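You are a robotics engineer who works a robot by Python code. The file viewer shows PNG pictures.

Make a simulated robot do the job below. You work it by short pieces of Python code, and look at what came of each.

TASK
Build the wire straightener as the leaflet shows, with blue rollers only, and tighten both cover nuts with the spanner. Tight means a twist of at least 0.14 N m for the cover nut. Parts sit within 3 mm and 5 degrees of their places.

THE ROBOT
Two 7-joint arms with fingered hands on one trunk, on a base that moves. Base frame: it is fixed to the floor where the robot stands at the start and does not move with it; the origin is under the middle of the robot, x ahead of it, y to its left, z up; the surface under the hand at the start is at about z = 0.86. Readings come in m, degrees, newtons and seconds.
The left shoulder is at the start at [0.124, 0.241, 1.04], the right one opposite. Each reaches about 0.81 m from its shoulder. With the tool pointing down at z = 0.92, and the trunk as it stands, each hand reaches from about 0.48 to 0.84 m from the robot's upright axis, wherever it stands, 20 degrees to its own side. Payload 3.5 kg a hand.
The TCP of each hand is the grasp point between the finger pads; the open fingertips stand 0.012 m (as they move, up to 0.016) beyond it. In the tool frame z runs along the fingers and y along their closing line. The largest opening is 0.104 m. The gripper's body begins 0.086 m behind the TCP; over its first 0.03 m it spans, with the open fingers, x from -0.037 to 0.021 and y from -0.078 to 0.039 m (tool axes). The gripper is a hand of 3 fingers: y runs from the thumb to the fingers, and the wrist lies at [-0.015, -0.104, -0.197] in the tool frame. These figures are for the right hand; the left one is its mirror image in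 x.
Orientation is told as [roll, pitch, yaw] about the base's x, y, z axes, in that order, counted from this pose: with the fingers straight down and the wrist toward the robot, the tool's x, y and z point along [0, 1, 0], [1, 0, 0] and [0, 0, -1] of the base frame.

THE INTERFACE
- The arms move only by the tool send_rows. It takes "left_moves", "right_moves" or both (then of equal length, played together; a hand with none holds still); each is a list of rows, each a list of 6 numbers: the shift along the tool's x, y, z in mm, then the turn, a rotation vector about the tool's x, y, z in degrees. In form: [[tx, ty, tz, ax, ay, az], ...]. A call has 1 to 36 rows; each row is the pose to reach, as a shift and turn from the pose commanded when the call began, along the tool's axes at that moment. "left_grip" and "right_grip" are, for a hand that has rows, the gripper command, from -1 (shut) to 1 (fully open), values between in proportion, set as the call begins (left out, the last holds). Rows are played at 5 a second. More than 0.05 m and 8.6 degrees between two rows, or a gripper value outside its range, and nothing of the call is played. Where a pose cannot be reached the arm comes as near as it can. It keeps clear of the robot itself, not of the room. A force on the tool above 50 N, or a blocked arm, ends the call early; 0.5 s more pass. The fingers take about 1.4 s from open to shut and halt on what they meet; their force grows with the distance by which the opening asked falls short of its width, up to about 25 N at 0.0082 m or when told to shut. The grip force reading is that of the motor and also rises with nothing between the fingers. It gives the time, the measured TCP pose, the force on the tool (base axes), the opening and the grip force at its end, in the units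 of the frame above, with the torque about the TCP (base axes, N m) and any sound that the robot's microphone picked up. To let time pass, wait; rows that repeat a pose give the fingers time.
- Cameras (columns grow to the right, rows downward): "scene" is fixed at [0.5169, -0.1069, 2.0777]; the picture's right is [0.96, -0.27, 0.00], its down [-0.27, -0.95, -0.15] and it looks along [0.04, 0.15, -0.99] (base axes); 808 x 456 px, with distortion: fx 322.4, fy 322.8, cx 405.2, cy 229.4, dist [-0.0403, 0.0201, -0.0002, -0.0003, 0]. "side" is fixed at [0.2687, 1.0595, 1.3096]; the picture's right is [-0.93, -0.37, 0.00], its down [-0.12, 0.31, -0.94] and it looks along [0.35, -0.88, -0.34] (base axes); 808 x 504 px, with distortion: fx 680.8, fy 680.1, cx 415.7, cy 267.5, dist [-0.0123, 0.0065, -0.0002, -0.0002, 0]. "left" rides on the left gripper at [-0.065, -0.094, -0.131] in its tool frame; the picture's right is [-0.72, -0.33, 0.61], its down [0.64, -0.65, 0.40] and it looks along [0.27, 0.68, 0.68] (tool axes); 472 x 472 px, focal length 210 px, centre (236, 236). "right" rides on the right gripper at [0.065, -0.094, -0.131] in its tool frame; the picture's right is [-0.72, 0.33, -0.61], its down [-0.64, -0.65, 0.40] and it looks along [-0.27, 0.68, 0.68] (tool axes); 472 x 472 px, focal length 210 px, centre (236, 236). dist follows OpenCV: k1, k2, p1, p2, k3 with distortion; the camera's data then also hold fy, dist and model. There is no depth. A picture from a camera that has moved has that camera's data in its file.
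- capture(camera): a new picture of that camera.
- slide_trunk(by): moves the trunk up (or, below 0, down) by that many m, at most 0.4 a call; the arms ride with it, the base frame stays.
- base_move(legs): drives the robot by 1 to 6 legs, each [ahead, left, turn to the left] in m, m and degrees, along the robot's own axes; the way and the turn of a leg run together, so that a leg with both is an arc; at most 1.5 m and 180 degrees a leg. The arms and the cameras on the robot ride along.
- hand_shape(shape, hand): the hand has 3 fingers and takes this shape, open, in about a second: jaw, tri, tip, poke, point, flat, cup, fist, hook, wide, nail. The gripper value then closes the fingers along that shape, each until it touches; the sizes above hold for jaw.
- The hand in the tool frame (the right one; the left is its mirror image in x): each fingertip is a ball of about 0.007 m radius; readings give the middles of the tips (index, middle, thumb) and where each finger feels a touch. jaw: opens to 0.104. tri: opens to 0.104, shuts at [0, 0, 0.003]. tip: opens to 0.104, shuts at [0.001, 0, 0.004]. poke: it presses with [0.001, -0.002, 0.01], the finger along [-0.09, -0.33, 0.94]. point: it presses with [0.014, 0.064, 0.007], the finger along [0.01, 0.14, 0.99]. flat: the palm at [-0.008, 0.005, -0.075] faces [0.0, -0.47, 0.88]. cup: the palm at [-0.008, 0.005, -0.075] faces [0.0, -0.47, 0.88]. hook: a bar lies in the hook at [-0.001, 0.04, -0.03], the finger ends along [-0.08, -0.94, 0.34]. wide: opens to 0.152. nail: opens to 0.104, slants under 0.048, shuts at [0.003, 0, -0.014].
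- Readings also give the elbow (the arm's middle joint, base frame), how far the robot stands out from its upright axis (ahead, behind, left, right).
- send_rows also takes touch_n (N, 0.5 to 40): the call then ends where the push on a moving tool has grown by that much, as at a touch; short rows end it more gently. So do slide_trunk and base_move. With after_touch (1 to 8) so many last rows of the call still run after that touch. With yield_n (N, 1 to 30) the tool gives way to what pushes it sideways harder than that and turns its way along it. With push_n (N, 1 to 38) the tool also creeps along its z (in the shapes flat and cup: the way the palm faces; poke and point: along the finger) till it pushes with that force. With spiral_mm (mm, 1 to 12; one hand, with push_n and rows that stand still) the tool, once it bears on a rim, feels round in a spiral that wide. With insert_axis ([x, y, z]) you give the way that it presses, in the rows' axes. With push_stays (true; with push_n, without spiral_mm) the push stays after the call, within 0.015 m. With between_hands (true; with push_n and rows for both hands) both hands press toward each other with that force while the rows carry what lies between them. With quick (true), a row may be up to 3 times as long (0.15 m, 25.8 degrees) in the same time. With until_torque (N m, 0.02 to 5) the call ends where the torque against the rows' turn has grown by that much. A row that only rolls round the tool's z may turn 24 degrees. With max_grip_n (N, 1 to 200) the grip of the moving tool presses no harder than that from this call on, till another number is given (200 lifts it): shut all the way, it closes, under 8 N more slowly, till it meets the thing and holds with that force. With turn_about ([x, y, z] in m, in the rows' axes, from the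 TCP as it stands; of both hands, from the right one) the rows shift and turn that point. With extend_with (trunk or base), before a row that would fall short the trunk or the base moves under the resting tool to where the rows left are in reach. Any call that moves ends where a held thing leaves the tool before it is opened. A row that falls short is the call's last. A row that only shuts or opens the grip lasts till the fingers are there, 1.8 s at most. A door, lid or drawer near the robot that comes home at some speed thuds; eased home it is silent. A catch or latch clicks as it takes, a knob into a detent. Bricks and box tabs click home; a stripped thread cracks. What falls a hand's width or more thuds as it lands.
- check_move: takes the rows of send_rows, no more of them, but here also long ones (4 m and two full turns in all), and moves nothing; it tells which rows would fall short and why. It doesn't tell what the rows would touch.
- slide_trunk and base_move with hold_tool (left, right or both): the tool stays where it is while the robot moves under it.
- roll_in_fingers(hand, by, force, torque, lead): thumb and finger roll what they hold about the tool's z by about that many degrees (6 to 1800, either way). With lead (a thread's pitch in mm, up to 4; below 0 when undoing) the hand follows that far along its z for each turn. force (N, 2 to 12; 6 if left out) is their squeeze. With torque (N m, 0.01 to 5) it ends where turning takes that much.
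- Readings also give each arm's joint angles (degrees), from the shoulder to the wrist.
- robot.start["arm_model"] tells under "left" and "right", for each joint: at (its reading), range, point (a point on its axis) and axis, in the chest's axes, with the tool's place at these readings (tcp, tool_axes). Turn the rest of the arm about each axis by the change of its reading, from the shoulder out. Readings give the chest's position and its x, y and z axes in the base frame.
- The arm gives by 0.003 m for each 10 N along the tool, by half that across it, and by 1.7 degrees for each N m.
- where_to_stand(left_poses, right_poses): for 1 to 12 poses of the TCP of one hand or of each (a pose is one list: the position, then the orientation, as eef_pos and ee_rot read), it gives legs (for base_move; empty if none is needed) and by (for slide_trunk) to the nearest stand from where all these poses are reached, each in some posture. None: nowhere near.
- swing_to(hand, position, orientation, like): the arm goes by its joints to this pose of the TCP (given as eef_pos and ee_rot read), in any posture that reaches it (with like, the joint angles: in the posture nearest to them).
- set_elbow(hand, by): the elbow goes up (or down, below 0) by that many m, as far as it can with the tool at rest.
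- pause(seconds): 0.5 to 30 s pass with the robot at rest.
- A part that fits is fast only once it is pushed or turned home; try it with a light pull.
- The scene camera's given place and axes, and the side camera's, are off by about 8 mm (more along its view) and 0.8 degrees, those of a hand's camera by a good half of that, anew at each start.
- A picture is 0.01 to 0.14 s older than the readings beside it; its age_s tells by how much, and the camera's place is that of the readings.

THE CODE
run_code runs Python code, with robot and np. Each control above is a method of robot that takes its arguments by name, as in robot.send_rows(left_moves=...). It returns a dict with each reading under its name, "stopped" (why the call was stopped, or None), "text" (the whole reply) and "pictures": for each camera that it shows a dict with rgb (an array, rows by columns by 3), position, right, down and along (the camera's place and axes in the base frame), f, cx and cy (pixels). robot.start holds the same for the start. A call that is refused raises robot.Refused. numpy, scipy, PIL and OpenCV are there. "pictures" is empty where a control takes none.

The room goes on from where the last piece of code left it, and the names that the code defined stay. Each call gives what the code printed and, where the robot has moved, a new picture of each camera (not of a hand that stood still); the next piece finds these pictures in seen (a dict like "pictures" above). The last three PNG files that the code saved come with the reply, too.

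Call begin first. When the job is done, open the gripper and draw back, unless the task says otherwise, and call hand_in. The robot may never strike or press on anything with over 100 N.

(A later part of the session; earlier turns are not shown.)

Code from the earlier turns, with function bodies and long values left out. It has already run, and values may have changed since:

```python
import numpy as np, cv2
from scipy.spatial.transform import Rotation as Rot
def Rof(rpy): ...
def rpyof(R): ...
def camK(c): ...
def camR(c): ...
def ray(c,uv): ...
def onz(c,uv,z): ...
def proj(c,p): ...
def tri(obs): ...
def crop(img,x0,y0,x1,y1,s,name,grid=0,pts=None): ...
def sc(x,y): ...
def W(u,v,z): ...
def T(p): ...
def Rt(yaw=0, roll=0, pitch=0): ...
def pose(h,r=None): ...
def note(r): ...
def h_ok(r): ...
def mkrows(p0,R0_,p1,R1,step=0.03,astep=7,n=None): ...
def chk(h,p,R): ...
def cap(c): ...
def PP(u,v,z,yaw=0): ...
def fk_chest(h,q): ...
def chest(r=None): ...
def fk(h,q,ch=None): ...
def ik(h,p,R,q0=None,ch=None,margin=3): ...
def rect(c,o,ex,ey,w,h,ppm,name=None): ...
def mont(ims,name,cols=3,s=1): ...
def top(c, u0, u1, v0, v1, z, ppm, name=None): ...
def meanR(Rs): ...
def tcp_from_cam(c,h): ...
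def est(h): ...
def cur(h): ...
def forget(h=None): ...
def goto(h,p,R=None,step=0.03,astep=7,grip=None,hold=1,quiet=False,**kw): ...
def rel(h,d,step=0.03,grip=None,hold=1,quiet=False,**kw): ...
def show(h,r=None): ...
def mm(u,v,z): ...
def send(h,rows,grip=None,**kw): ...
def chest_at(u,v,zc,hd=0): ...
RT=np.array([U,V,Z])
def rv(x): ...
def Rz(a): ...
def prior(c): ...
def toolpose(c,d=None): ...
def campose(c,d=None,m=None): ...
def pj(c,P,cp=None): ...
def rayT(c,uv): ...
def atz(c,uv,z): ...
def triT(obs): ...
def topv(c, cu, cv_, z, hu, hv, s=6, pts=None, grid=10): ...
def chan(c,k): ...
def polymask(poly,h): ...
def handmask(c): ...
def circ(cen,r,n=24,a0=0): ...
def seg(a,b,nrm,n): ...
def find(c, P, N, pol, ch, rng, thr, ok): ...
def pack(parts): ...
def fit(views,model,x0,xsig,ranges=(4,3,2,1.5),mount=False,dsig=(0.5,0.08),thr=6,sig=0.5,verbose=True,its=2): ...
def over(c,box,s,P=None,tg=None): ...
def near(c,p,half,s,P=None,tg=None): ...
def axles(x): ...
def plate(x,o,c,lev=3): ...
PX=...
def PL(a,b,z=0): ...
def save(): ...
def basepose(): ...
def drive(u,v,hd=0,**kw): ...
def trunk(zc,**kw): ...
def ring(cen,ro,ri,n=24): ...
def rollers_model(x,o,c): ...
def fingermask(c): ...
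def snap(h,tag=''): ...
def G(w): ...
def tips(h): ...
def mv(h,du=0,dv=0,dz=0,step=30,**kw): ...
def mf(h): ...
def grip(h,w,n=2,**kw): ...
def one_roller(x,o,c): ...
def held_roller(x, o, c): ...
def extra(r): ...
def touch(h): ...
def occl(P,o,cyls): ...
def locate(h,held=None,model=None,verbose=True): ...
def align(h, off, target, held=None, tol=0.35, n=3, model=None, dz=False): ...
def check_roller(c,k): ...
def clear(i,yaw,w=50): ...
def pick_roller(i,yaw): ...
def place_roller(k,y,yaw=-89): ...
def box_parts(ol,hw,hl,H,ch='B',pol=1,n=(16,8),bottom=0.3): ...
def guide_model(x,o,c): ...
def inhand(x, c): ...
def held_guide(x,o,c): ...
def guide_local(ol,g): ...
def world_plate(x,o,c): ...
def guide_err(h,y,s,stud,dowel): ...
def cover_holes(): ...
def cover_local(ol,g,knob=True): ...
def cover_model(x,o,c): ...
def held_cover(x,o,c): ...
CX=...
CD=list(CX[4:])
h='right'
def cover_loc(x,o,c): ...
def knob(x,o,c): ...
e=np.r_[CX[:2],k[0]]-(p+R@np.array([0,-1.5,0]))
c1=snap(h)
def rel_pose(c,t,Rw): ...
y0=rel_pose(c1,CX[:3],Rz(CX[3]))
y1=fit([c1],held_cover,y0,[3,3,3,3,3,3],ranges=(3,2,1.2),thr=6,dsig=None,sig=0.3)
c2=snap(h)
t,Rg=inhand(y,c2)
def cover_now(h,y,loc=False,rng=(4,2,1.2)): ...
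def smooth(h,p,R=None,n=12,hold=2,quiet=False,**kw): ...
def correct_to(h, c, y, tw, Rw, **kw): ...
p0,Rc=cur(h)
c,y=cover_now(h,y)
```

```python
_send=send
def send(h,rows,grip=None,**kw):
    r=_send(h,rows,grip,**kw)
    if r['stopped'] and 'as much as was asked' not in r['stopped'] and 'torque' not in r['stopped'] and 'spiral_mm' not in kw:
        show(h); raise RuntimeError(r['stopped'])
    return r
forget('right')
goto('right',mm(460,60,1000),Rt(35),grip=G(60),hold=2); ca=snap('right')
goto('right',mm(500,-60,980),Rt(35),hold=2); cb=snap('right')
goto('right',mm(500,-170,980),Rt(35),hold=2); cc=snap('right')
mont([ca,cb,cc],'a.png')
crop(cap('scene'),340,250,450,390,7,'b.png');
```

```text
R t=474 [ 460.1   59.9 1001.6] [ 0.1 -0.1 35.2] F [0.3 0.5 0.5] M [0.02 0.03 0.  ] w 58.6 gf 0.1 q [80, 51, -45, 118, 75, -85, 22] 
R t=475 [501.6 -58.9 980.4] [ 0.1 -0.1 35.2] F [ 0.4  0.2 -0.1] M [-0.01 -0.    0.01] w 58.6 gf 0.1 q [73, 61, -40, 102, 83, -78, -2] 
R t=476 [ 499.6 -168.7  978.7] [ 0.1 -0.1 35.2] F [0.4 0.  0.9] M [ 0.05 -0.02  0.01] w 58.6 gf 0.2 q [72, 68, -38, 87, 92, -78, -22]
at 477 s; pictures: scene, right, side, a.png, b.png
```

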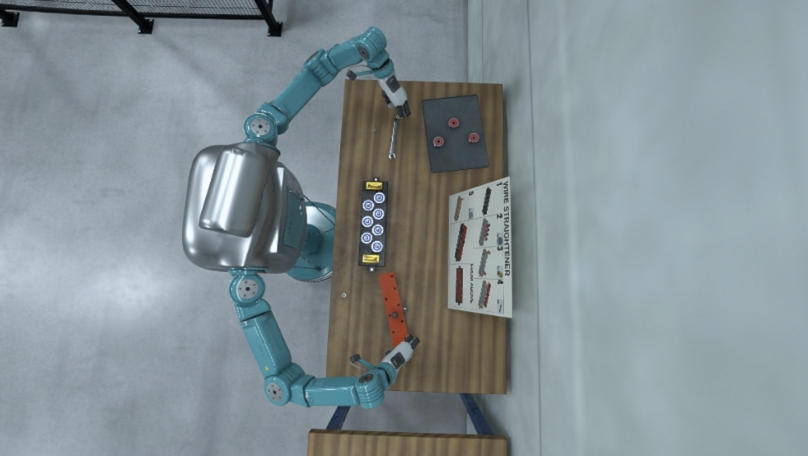

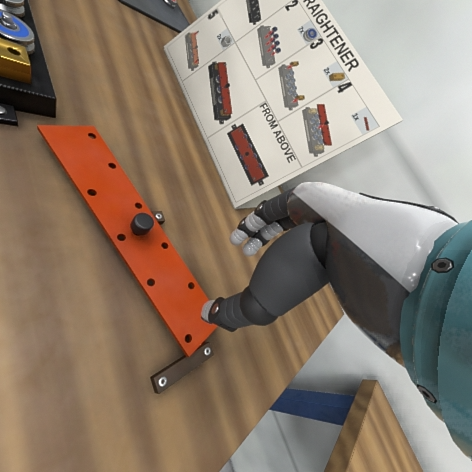

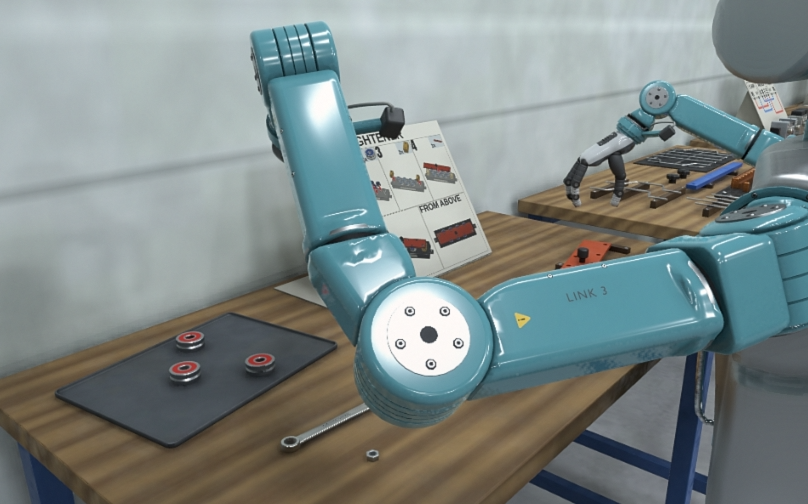

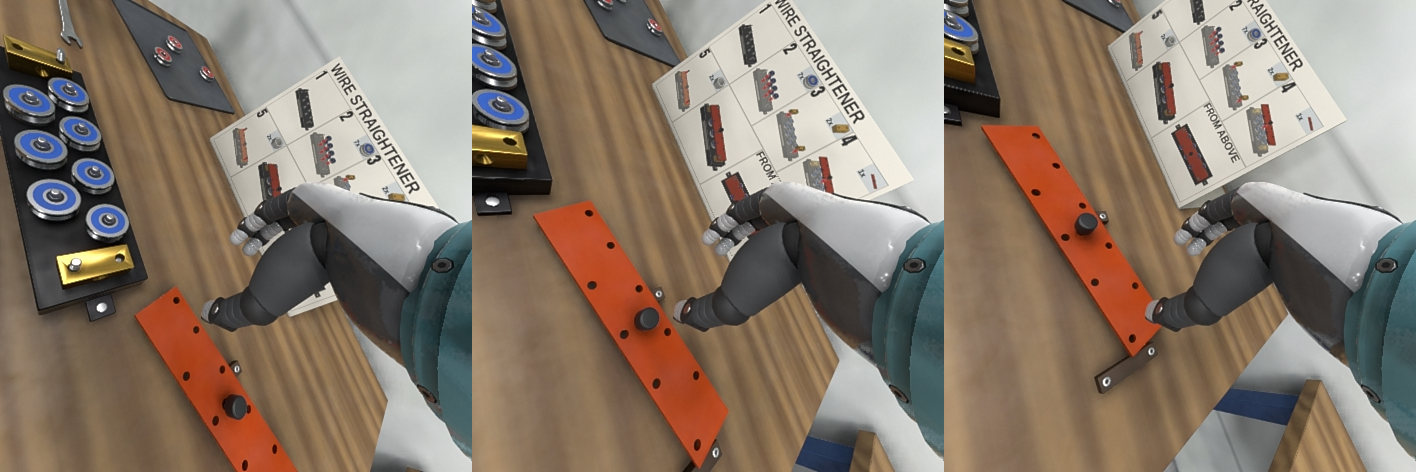

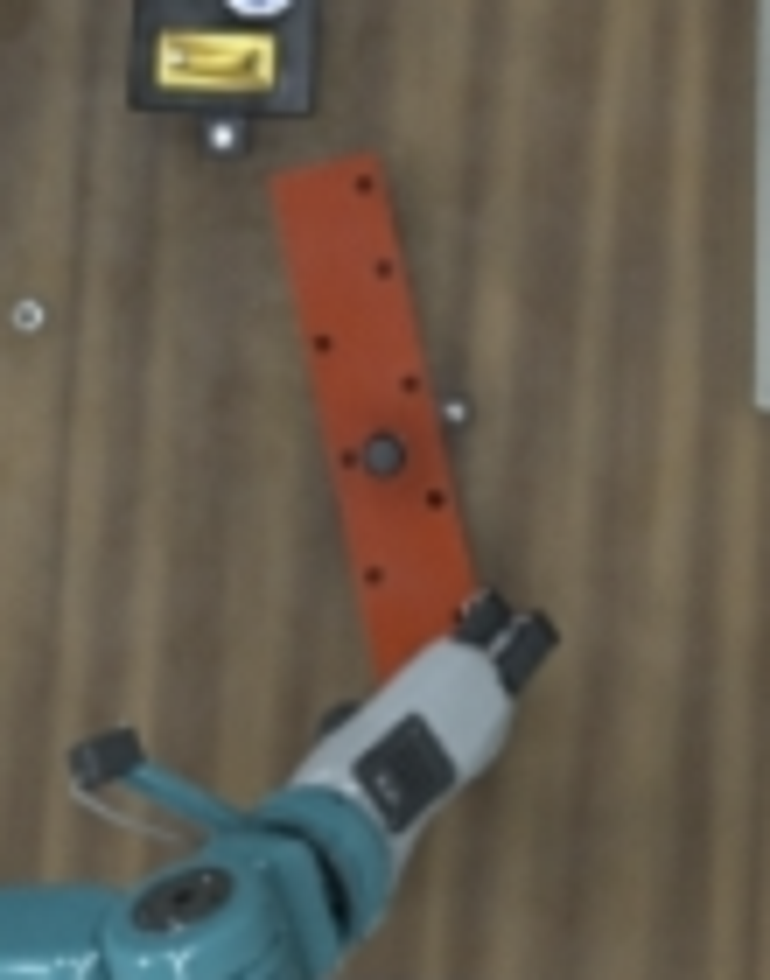

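```python
def cover6(x,o,c):
    R=rv(x[3:6]); P,N,pol,ch,ok,w=cover_local(R.T@(o-x[:3]),CD); return P@R.T+x[:3],N@R.T,pol,ch,ok,w
h1=triT([(ca,(174,300)),(cb,(116,213)),(cc,(91,135))]); h2=triT([(cb,(225,444)),(cc,(188,339))]); print(h1,h2)
cen=(h1[0]+h2[0])/2; d=h1[0]-h2[0]; yw=np.degrees(np.arctan2(d[1],d[0])-np.arctan2(135,19))
C6=fit([ca,cb,cc],cover6,np.r_[cen,np.degrees(d[2]/273),0,yw],[5,5,5,4,4,4],ranges=(4,3,2,1.2),thr=6,dsig=(0.4,0.05))
Rc6=rv(C6[3:]); print([np.round(C6[:3]+Rc6@[a,b,0],1) for a,b in ((29,150),(-29,150),(29,-150),(-29,-150))])
mont([over(cc,(20,100,280,420),3,cover6(C6,campose(cc)[0],cc)[0]),topv(cc,480,-100,872,160,130,3)],'a.png',cols=2)
note(robot.hand_shape(shape='tip',hand='right')); grip('right',38); print(tips('right'))
```

```text
(array([463.2504,  59.2431, 875.3202]), [array([ 0.9, -0.4]), array([-1., -0.]), array([-0. ,  0.3])]) (array([ 493.6609, -216.263 ,  873.0219]), [array([-0.7,  0.5]), array([ 0.6, -0.3])])
fit n 486 med|r| 0.09 x [477.4  -77.89 878.02  -0.    -0.04  13.85] sd [0.25 0.25 0.28 0.08 0.21 0.05]
[array([469.6,  74.7, 878. ]), array([413.3,  60.8, 878. ]), array([ 541.5, -216.6,  878. ]), array([ 485.2, -230.5,  878. ])]
R t=479 [ 499.8 -168.7  978.7] [ 0.1 -0.1 35.2] F [ 0.1 -0.2 -1.1] M [ 0.02 -0.05  0.01] w 38.9 gf 0.0 q [72, 68, -38, 87, 92, -78, -22] 
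[[-0.1, 26.0, 3.9], [-8.6, -4.4, -46.8], [-0.1, -25.9, 3.0]]
at 479 s; pictures: scene, right, side, a.png
```

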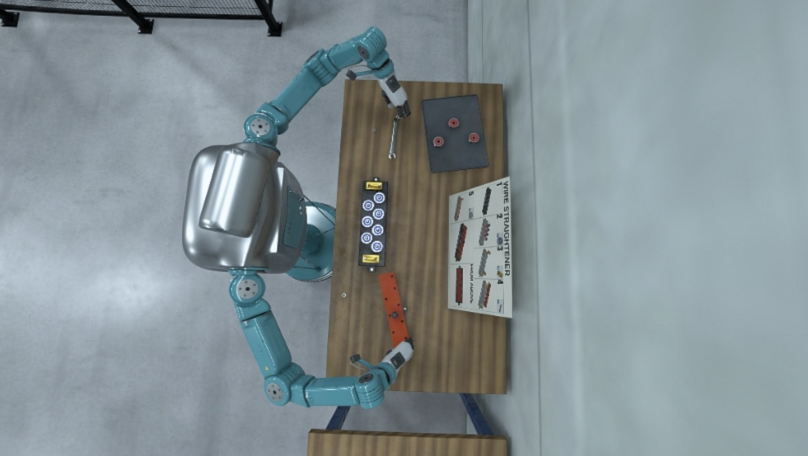

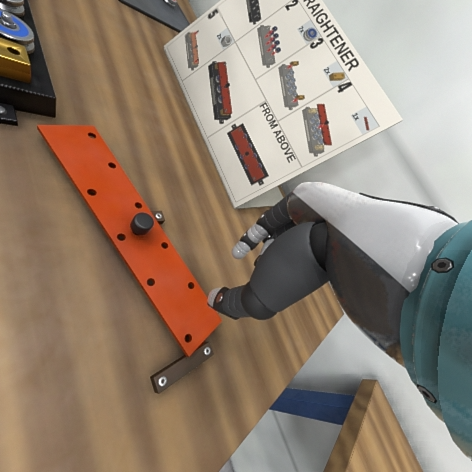

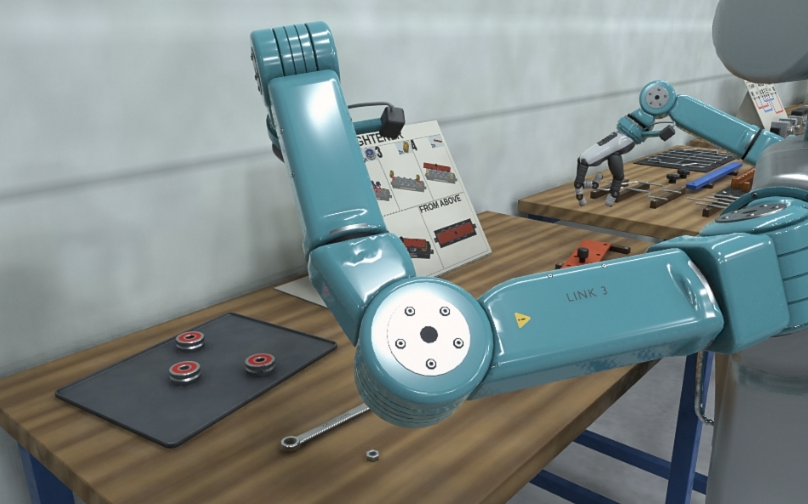

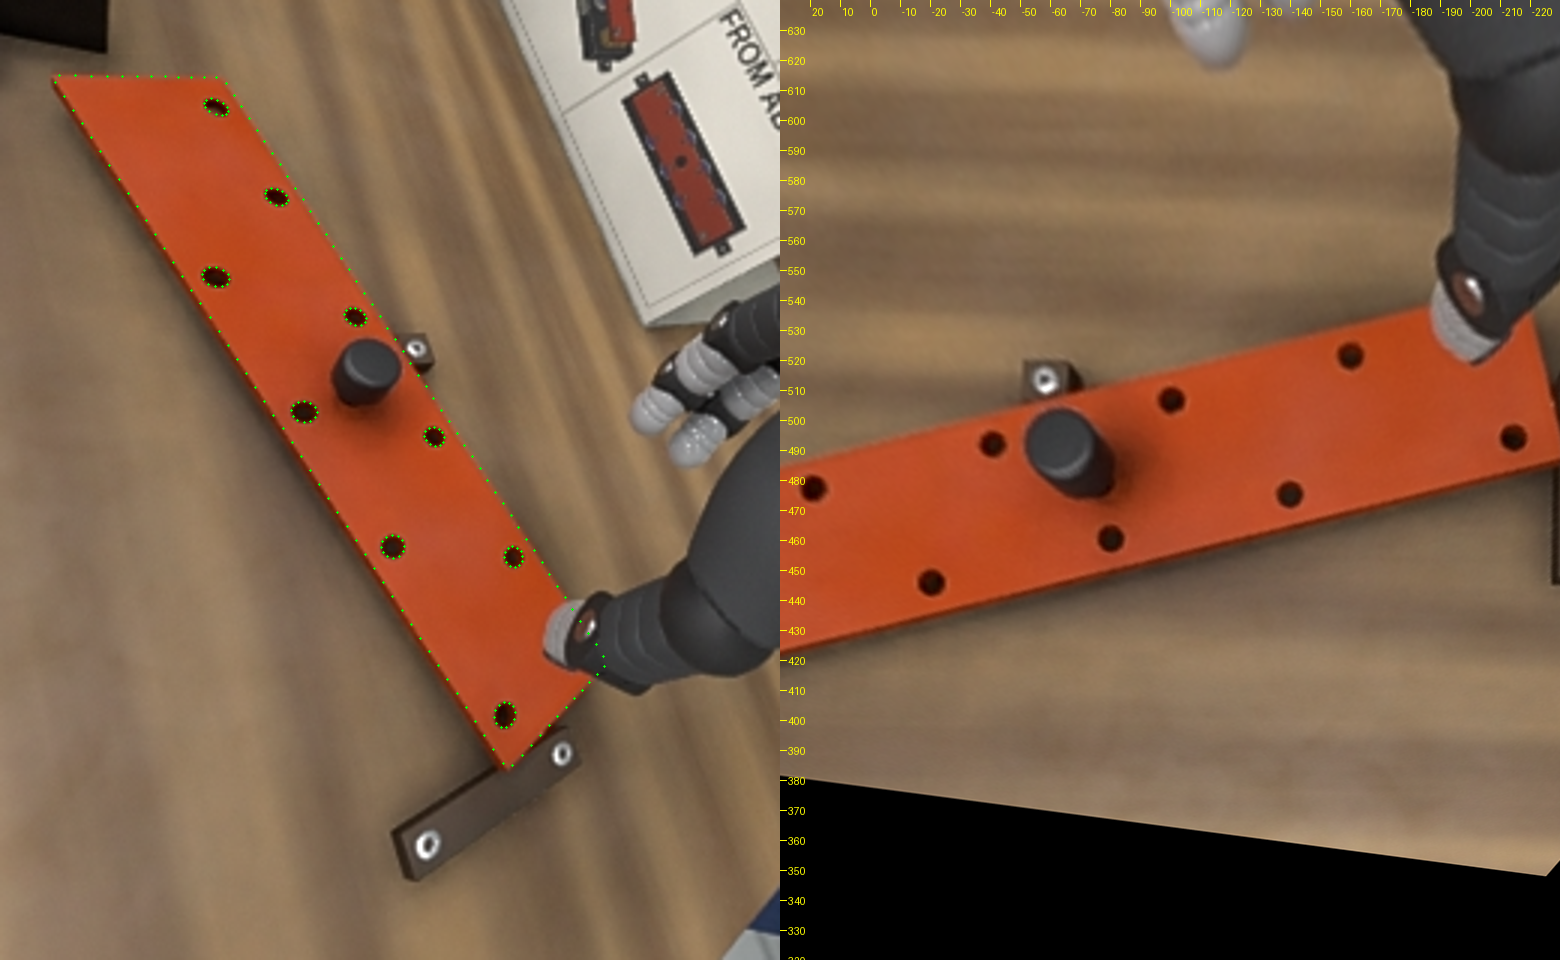

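```python
h='right'; yw=90+C6[5]
print(chk(h,mm(C6[0],C6[1],925),Rt(yw)).split('\n')[0],np.round(ik(h,mm(C6[0],C6[1],889),Rt(yw))[0]))
goto(h,mm(C6[0],C6[1],970),Rt(yw),quiet=True)
goto(h,mm(C6[0],C6[1],922),Rt(yw),step=0.015,hold=2)
def cover_loc(x,o,c): return cover6(C6,o,c)
c,e=align(h,[0,-0.3,0],C6[:3],model=cover_loc,tol=0.7)
mv(h,dz=e[2]+16,step=4,touch_n=4,hold=2)
c,e=align(h,[0,-0.3,0],C6[:3],model=cover_loc,tol=0.4)
mv(h,dz=e[2]+10.3,step=1,touch_n=2.5,hold=1); print(touch(h),tips(h))
c=locate(h,model=cover_loc); p,R=toolpose(c); print(R.T@(C6[:3]-p))
mont([near(c,C6[:3]+[0,0,12],50,7)],'a.png',cols=1)
```

```text
every row is in reach [  77.   50.  -51.   70.  106. -100.  -85.]
R t=483 [477.2 -77.6 922.3] [ -0.3  -0.4 104. ] F [-0.8 -1.   0.6] M [-0.04 -0.01  0.02] w 39.6 gf 0.0 q [78, 49, -48, 70, 105, -104, -82] 
  locate n 109 med 0.11 d [ 0.18  0.02  0.18 -0.02  0.   -0.01] sd [0.09 0.08 0.15]
  err [ -0.38  -0.33 -44.24]
R t=485 [477.4 -77.  892.7] [ -0.3  -0.4 104. ] F [-1.  -0.2  0.1] M [ 0.03 -0.02  0.02] w 39.6 gf 0.1 q [75, 49, -48, 69, 104, -101, -84] 
  locate n 86 med 0.19 d [ 0.48  0.26 -0.31 -0.02 -0.    0.01] sd [0.09 0.1  0.16]
  err [ -0.71  -1.01 -14.2 ]
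  locate n 82 med 0.17 d [-0.27  0.31  0.11 -0.02 -0.    0.02] sd [0.09 0.1  0.17]
  err [  0.27  -0.08 -14.29]
R t=487 [477.1 -78.1 890. ] [ -0.3  -0.3 104.1] F [1.4 0.5 0.4] M [-0.04 -0.02  0.02] w 39.6 gf 0.2 q [74, 49, -48, 69, 104, -101, -85] 
['right_touch: [-, -, [0.0038, -0.0293, 0.0123]]'] [[-0.1, 26.0, 3.9], [-8.6, -4.4, -46.8], [-0.1, -25.9, 3.0]]
  locate n 80 med 0.15 d [ 0.2   0.41 -0.19 -0.01  0.   -0.01] sd [0.09 0.1  0.16]
[ 0.154  -0.3683 11.9377]
at 487 s; pictures: scene, right, side, a.png
```

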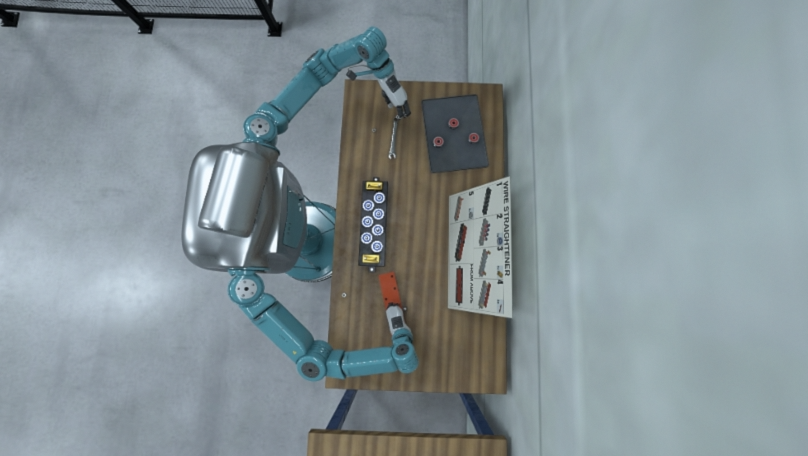

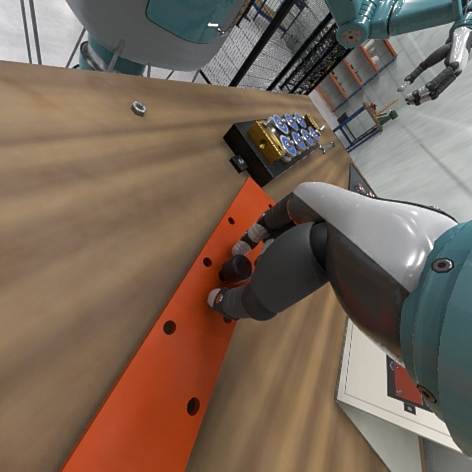

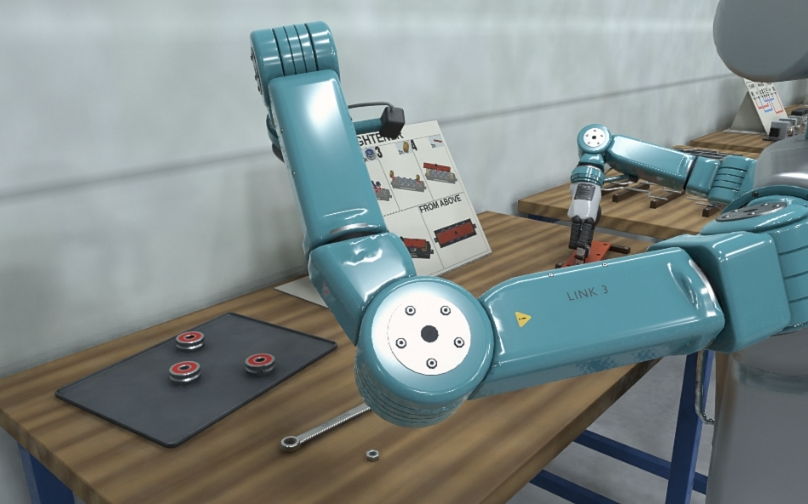

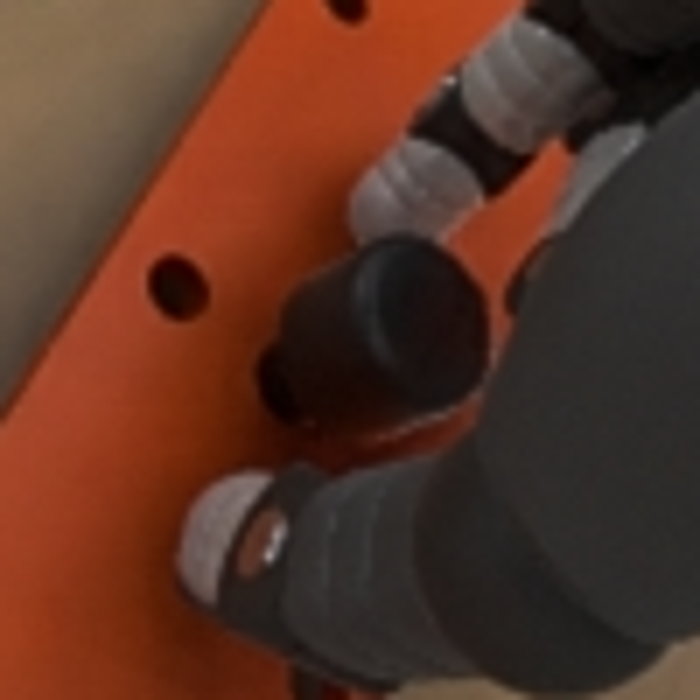

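```python
grip(h,0,max_grip_n=25,n=4); print(touch(h),tips(h))
c1=snap(h); y0=rel_pose(c1,C6[:3],rv(C6[3:])); c1,y=cover_now(h,y0)
mv(h,dz=7,step=2,hold=3); print(mf(h),touch(h),tips(h)); c,y=cover_now(h,y,rng=(6,4,2,1.2))
for k in range(2):
    p0,Rc=cur(h)
    smooth(h,p0+mm(0,-15,0),n=5,hold=0,quiet=True); smooth(h,p0,n=5,hold=2); c,y=cover_now(h,y); print(touch(h))
mont([near(c1,C6[:3]+[0,0,12],50,7),near(c,C6[:3]+[0,0,18],50,7)],'a.png',cols=2)
```

```text
R t=488 [476.8 -78.2 890.4] [ -0.2  -0.3 104. ] F [ 0.1 -1.   3.4] M [-0.02 -0.01 -0.01] w 17.7 gf 8.1 q [74, 49, -48, 69, 104, -101, -85] 
['right_touch: [[0.0017, 0.0147, 0.0072], -, [0.0025, -0.0184, 0.0089]]'] [[0.6, 15.3, 4.6], [-8.6, -4.4, -46.8], [-0.6, -16.9, 3.3]]
  y [-0.16 -0.18 12.26  0.28 -0.09 90.18] n 91 med 0.15 world [477.  -77.9 878. ] [ 0.04 -0.08 13.83]
R t=490 [476.3 -76.3 893.1] [ -0.   -0.3 104.1] F [ 0.5 -0.3 -7.7] M [0.   0.03 0.03] w 14.4 gf 25.2 q [75, 49, -48, 70, 104, -101, -84] 
[-0.24 -0.   -7.88] ['right_touch: [[0.0013, 0.0116, 0.0014], -, [0.0003, -0.0126, 0.0003]]'] [[1.1, 12.9, 2.6], [-8.0, -2.1, -58.7], [0.1, -15.1, 3.0]]
  y [-0.6   0.06 11.61 -0.33 -0.27 89.26] n 94 med 0.16 world [477.3 -76.4 881.2] [ 0.35 -0.4  14.8 ]
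R t=493 [475.5 -77.4 895.1] [ -0.1  -0.3 104.1] F [ 0.1 -0.6 -7.8] M [ 0.05  0.01 -0.01] w 14.3 gf 25.0 q [75, 49, -47, 70, 104, -102, -84] 
  y [-0.63  0.06 11.6  -0.36 -0.28 89.2 ] n 94 med 0.16 world [476.5 -77.  883.8] [ 0.34 -0.47 14.87]
['right_touch: [[0.0008, 0.0121, 0.0018], -, [-0.0003, -0.0124, 0.0002]]']
R t=496 [477.3 -77.4 895.3] [ -0.1  -0.2 104.1] F [ 0.4 -0.2 -9.1] M [-0.03  0.01  0.03] w 14.3 gf 24.8 q [75, 49, -47, 70, 104, -102, -84] 
  y [-0.66  0.06 11.6  -0.36 -0.28 89.09] n 98 med 0.17 world [478.3 -77.  883.9] [ 0.3  -0.44 14.99]
['right_touch: [[0.0012, 0.012, 0.0024], -, [0.0004, -0.0122, 0.0006]]']
at 496 s; pictures: scene, right, side, a.png
```

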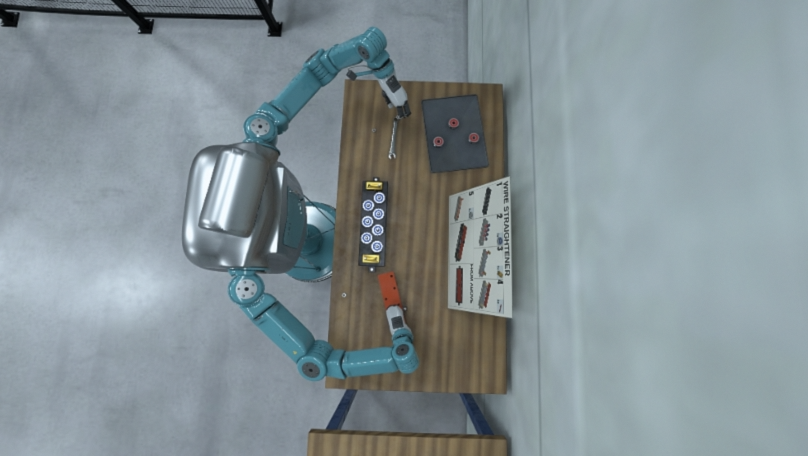

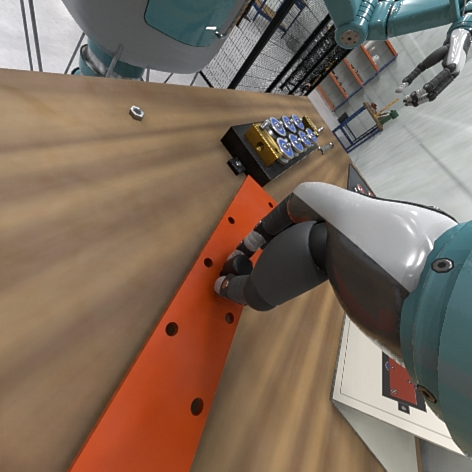

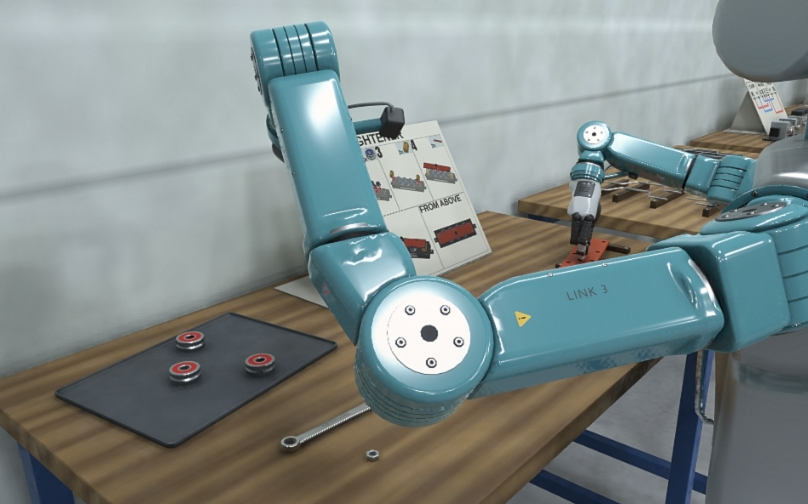

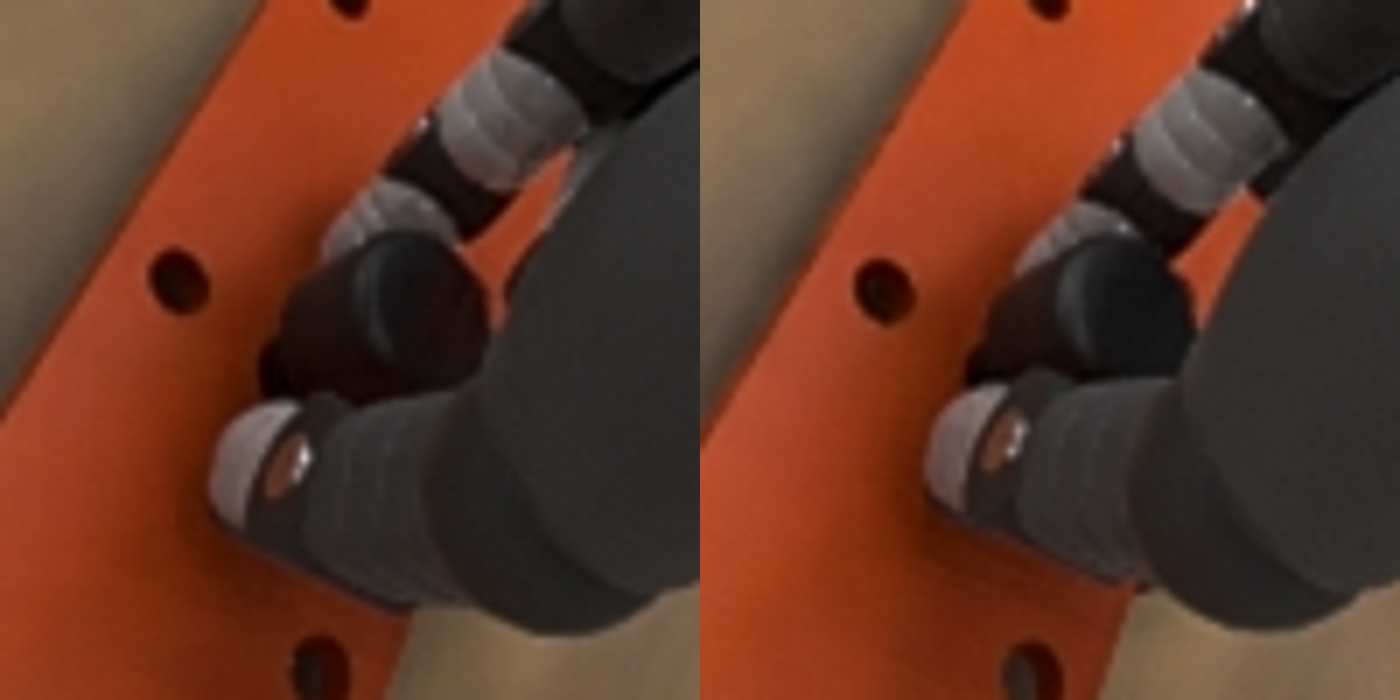

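```python
def steady(y,yp):
    assert fit.n>50 and np.linalg.norm(y[:3]-yp[:3])<0.8,'creeps'
for tgt,n in (((490,-78,886),12),((492,90,886),20),((492,253,886),20)):
    yp=y; correct_to(h,c,y,np.array(tgt,float),Rz(-0.88),n=n); c,y=cover_now(h,y); steady(y,yp)
```

```text
R t=499 [489.  -77.7 898.1] [ 0.5 -0.  88.2] F [ 0.  -1.  -7.7] M [0.02 0.02 0.02] w 14.4 gf 24.9 q [73, 52, -47, 74, 104, -93, -70] 
  y [-0.88  0.08 11.59 -0.62 -0.38 88.38] n 101 med 0.14 world [490.  -78.  886.3] [ 0.17 -0.1  -0.15]
R t=503 [491.  91. 898.] [ 0.6  0.1 87.4] F [ 0.4  0.2 -8.1] M [ 0.   -0.01 -0.02] w 14.1 gf 25.0 q [74, 38, -52, 87, 94, -83, -46] 
  y [ 0.06  0.31 11.63 -0.2  -1.39 91.47] n 92 med 0.14 world [491.4  91.1 886.7] [-0.9  -0.39 -4.13]
Traceback (most recent call last):
  File "code58", line 5, in <module>
    yp=y; correct_to(h,c,y,np.array(tgt,float),Rz(-0.88),n=n); c,y=cover_now(h,y); steady(y,yp)
                                                                                   ~~~~~~^^^^^^
  File "code58", line 3, in steady
    assert fit.n>50 and np.linalg.norm(y[:3]-yp[:3])<0.8,'creeps'
           ^^^^^^^^^^^^^^^^^^^^^^^^^^^^^^^^^^^^^^^^^^^^^
AssertionError: creeps
at 503 s; pictures: scene, right, side
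```

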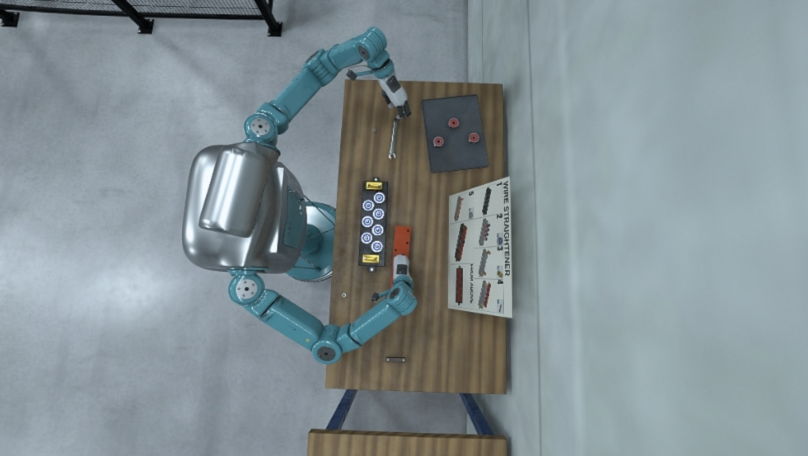

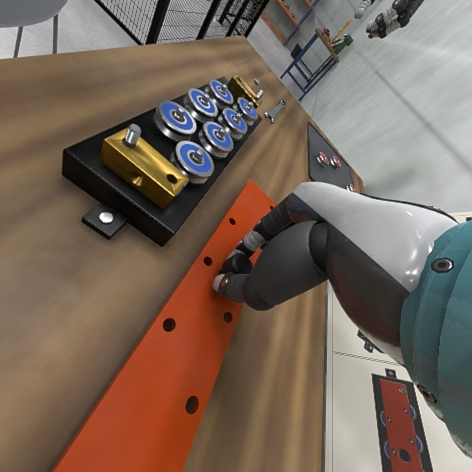

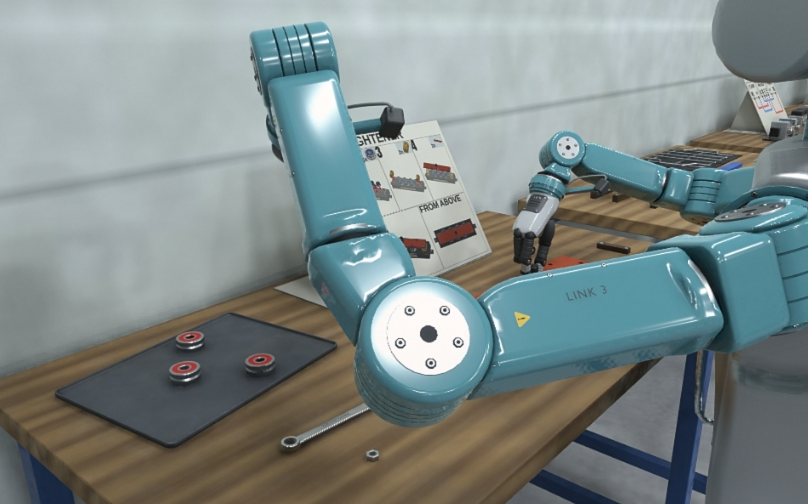

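```python
for i in range(5):
    c,y=cover_now(h,y); note(robot.pause(seconds=0.5 if i<3 else 3))
c,y=cover_now(h,y); show(h); print(touch(h),tips(h))
```

```text
y [ 0.09  0.26 11.57 -0.16 -1.4  91.5 ] n 91 med 0.13 world [491.4  91.1 886.8] [-0.93 -0.37 -4.16]
  y [ 0.19  0.24 11.57 -0.42 -1.48 92.32] n 89 med 0.14 world [491.4  91.1 886.8] [-0.8  -0.61 -5.02]
  y [ 0.19  0.24 11.55 -0.46 -1.53 92.34] n 89 med 0.14 world [491.4  91.  886.9] [-0.81 -0.66 -5.05]
  y [ 0.19  0.24 11.57 -0.44 -1.5  92.33] n 89 med 0.14 world [491.4  91.  886.8] [-0.81 -0.63 -5.04]
  y [-0.33  0.35 11.49 -0.61 -1.71 90.39] n 94 med 0.14 world [491.8  91.  886.9] [-0.85 -0.86 -3.08]
  y [-0.7   0.46 11.5  -0.66 -1.74 88.95] n 99 med 0.16 world [492.2  91.2 886.9] [-0.83 -0.91 -1.64]
R t=511 [491.1  91.  898. ] [ 0.6  0.1 87.3] F [-0.  -0.2 -7.9] M [0.01 0.01 0.  ] w 14.1 gf 24.6 q [74, 38, -52, 87, 94, -83, -46] 
['right_touch: [[0.0004, 0.012, 0.0028], -, [-0.0002, -0.011, 0.001]]'] [[1.1, 12.8, 4.0], [-8.0, -2.1, -58.7], [0.4, -14.8, 1.2]]
at 511 s; pictures: scene, side
```

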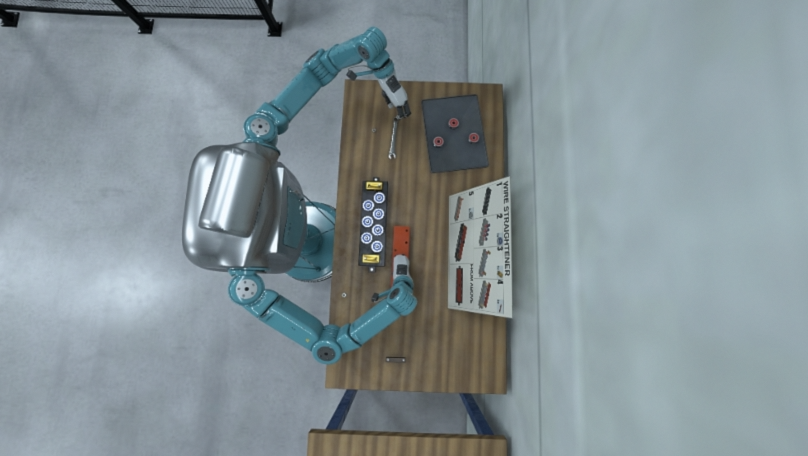

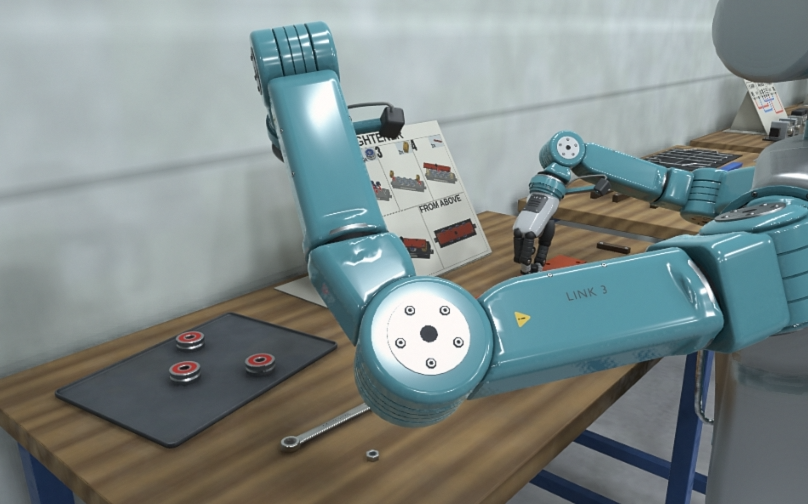

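```python
grip(h,0,max_grip_n=200,n=2)
for i in range(8):
    c,y=cover_now(h,y); note(robot.pause(seconds=1.5))
show(h); print(touch(h),tips(h))
```

```text
R t=511 [491.1  91.  898. ] [ 0.6  0.1 87.3] F [ 0.3  0.4 -7.9] M [-0.01  0.01  0.01] w 14.1 gf 25.3 q [74, 38, -52, 87, 94, -83, -46] 
  y [-0.69  0.44 11.48 -0.68 -1.75 88.95] n 99 med 0.16 world [492.2  91.2 886.9] [-0.83 -0.93 -1.64]
  y [-0.69  0.44 11.48 -0.66 -1.73 88.94] n 99 med 0.15 world [492.2  91.2 886.9] [-0.83 -0.9  -1.63]
  y [-0.69  0.44 11.48 -0.66 -1.73 88.95] n 98 med 0.15 world [492.2  91.1 886.9] [-0.83 -0.9  -1.64]
  y [-0.69  0.44 11.49 -0.65 -1.72 88.95] n 99 med 0.16 world [492.2  91.2 886.9] [-0.83 -0.89 -1.64]
  y [-0.69  0.44 11.48 -0.67 -1.73 88.94] n 99 med 0.17 world [492.2  91.2 886.9] [-0.82 -0.91 -1.63]
  y [-0.69  0.42 11.45 -0.68 -1.76 88.94] n 99 med 0.15 world [492.2  91.1 886.9] [-0.84 -0.93 -1.64]
  y [-0.69  0.42 11.44 -0.68 -1.77 88.95] n 99 med 0.15 world [492.2  91.1 886.9] [-0.84 -0.94 -1.64]
  y [-1.57  0.57 11.34 -6.77 -6.43 86.3 ] n 50 med 0.31 world [493.1  91.2 887. ] [-0.08 -7.87  0.85]
R t=523 [491.1  91.  898. ] [ 0.6  0.1 87.3] F [-0.2  0.2 -7.3] M [ 0.   -0.01  0.03] w 13.9 gf 25.1 q [74, 38, -52, 87, 94, -83, -46] 
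['right_touch: [[0.0021, 0.0125, 0.0022], -, [0.0012, -0.0116, 0.0006]]'] [[2.4, 13.1, 4.0], [-8.0, -2.1, -58.7], [0.7, -14.0, 1.5]]
at 523 s; pictures: scene, side
```

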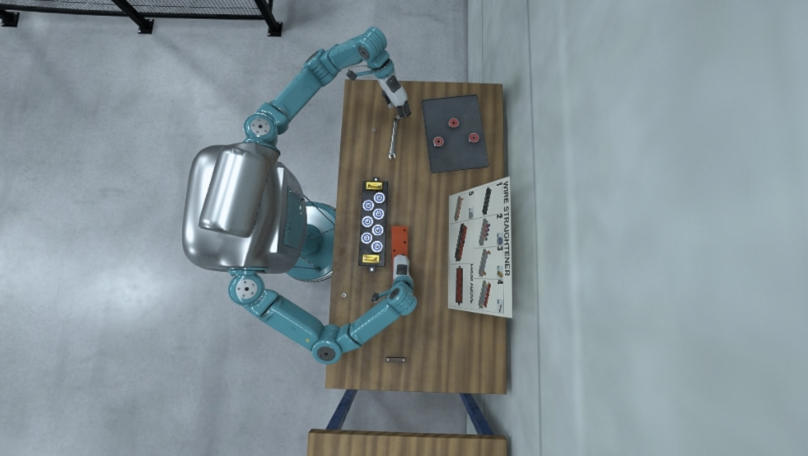

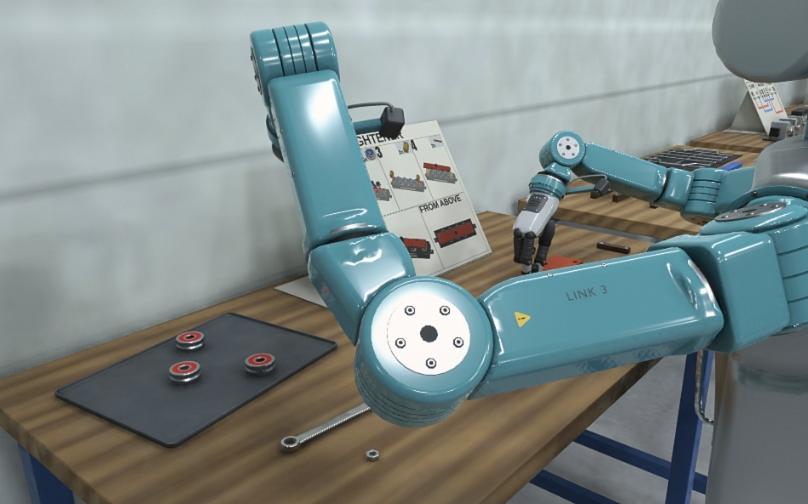

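```python
def cover_find(h,y):
    c=snap(h); best=None
    for dy in (0,-2,-4,-6,2,4):
        y0=y.copy(); R=rv(y[3:])@rv([0,0,dy]); y0[3:]=Rot.from_matrix(R).as_rotvec(degrees=True); y0[0]+=0.27*dy
        y1=fit([c],held_cover,y0,[2,2,1,3,3,4],ranges=(4,2,1.2),thr=6,dsig=None,sig=0.3,verbose=False); s=fit.n/(fit.med+0.1)
        if best is None or s>best[0]: best=(s,y1,fit.n,fit.med)
        if fit.n>80 and fit.med<0.2: break
    y=best[1]; fit.n=best[2]; t,Rg=inhand(y,c); print('  y',np.round(y,2),'n',best[2],'med %.2f'%best[3],'world',np.round(t,1),np.round(Rot.from_matrix(Rg).as_rotvec(degrees=True),2)); return c,y
y=np.array([-0.69,0.42,11.44,-0.68,-1.77,88.95]); c,y=cover_find(h,y)
correct_to(h,c,y,np.array([530,110,886.]),Rz(-0.88),n=10); c,y=cover_find(h,y)
note(robot.hand_shape(shape='tip',hand='left')); grip('left',84,max_grip_n=10); print(tips('left'))
t,Rg=inhand(y,c); g=t+Rg@[0,125,0]
print(g,chk('left',mm(g[0],g[1],930),Rt(0)).split('\n')[0]); print(np.round(ik('left',mm(392,378,940),Rt(0))[0]),np.round(ik('left',mm(*g),Rt(0))[0]))
c,y=cover_find(h,y)
```

```text
y [-0.19  0.18 11.55 -1.   -1.54 85.77] n 103 med 0.13 world [491.7  90.9 886.8] [-0.49 -1.02  1.53]
R t=526 [529.6 107.5 896.3] [ 1.5 -0.3 85.2] F [ 0.2 -0.5 -8.1] M [-0.02  0.    0.03] w 13.9 gf 25.2 q [78, 31, -54, 75, 93, -83, -48] 
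  y [ 0.69  0.06 11.53 -1.   -1.7  89.91] n 97 med 0.15 world [528.6 108.2 885. ] [-0.14 -0.27 -4.69]
L t=528 [ 471.3  597.4 1080.6] [  0.1  -0.1 -44.9] F [-0.2 -0.1  0.1] M [-0.   -0.02 -0.01] w 84.0 gf 0.1 q [81, 59, -27, 95, 91, -99, -13] 
[[-0.1, 48.8, 4.1], [9.2, -4.0, -46.9], [0.8, -50.8, 2.9]]
[538.8547 232.7979 884.7435] every row is in reach
[  81.   37.  -63.  139.   49. -112.   83.] [ 90.   9. -81.  88.  41. -88.  76.]
  y [-0.59  0.05 11.47 -2.42 -2.54 91.06] n 92 med 0.13 world [529.9 108.  885. ] [ 0.15 -1.7  -5.9 ]
at 528 s; pictures: scene, right, left, side
```

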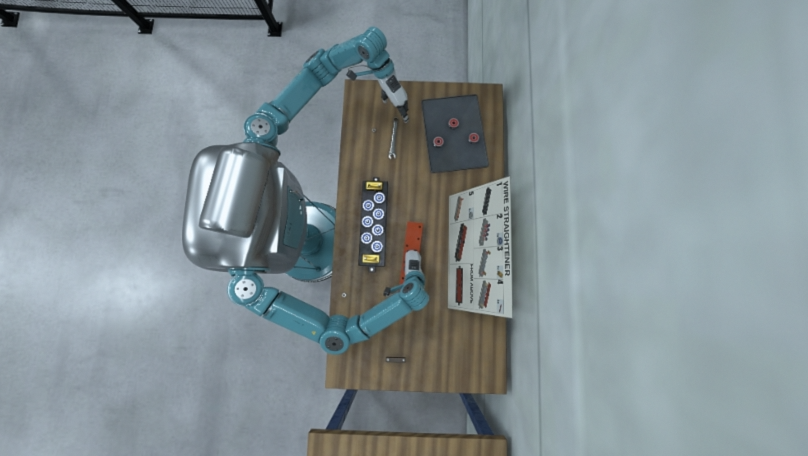

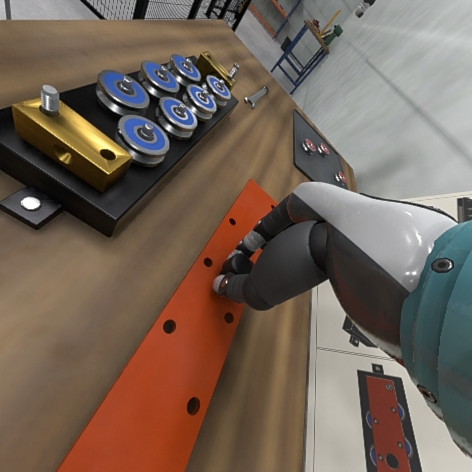

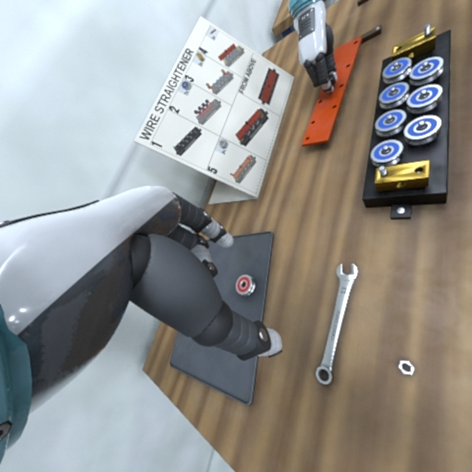

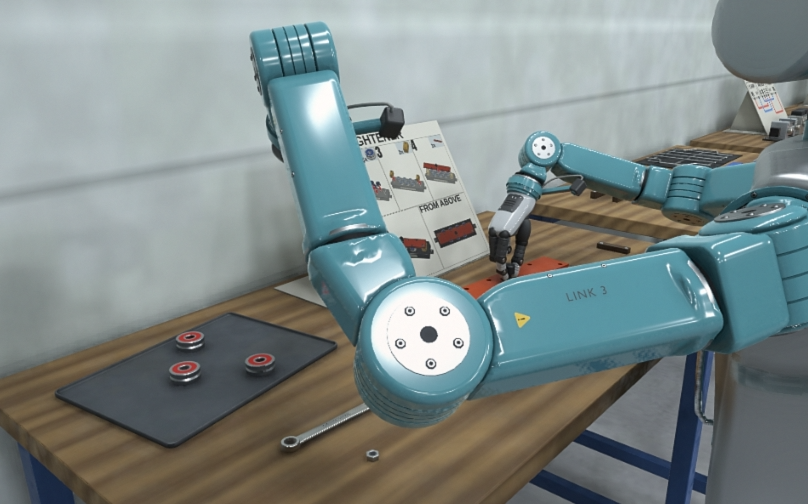

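```python
drive(-0.105,0.25,0,hold_tool='right'); show('right')
c,y=cover_find(h,y)
t,Rg=inhand(y,c); g=t+Rg@[0,125,0]
print(np.round(ik('left',mm(392,378,940),Rt(0))[0]),np.round(ik('left',mm(*g),Rt(0))[0]))
goto('left',mm(500,400,1010),Rt(-10),step=0.04,quiet=True,hold=0)
goto('left',mm(g[0],g[1]+25,950),Rt(-1),step=0.025,hold=1)
c,y=cover_find(h,y); t,Rg=inhand(y,c); g=t+Rg@[0,125,0]
goto('left',mm(g[0],g[1],912),Rt(-1),step=0.015,hold=2)
c,y=cover_find(h,y); t,Rg=inhand(y,c)
cl=snap('left'); C6=fit([cl],cover6,np.r_[t,Rot.from_matrix(Rg).as_rotvec(degrees=True)],[1,1,1,.5,.5,1],ranges=(4,2,1.2),thr=6,dsig=None,sig=0.3)
mont([over(cl,(150,100,472,422),3,cover6(C6,campose(cl)[0],cl)[0])],'a.png',cols=1)
```

```text
base [-0.104  0.251 -0.3  ] chest [-0.027  0.25   1.12 ]  
R t=530 [531.1 107.6 896.7] [ 1.5 -0.3 85.4] F [-0.4  0.1 -7.9] M [0.02 0.01 0.02] w 13.7 gf 24.2 q [86, 19, -54, 48, 92, -85, -62] 
  y [-0.86  0.06 11.38 -2.38 -2.55 90.38] n 93 med 0.14 world [531.7 108.1 885.4] [ 0.12 -1.67 -5.06]
[  82.   38.  -64.  127.   48. -104.   74.] [ 98.   6. -90.  71.  51. -74.  71.]
L t=534 [540.5 257.7 950.9] [ 0.4 -0.  -1. ] F [ 0.1 -0.1  0.2] M [-0.04 -0.   -0.02] w 84.0 gf 0.0 q [86, 5, -60, 75, 35, -91, 53] 
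  y [-1.27  0.17 11.38 -2.59 -2.83 88.94] n 95 med 0.16 world [531.6 108.6 885.5] [ 0.1  -1.99 -3.63]
L t=536 [539.3 234.7 911.8] [ 0.3 -0.1 -1.1] F [-0.4 -0.3  0.1] M [0.   0.   0.04] w 84.0 gf 0.1 q [83, 2, -62, 72, 31, -88, 56] 
  y [-1.27  0.17 11.4  -2.54 -2.82 88.94] n 89 med 0.15 world [531.6 108.2 885.4] [ 0.07 -1.92 -3.65]
fit n 90 med|r| 0.13 x [530.86 108.38 885.71   0.22  -1.76  -3.62] sd [0.12 0.06 0.22 0.13 0.22 0.08]
at 536 s; pictures: scene, left, side, a.png
```

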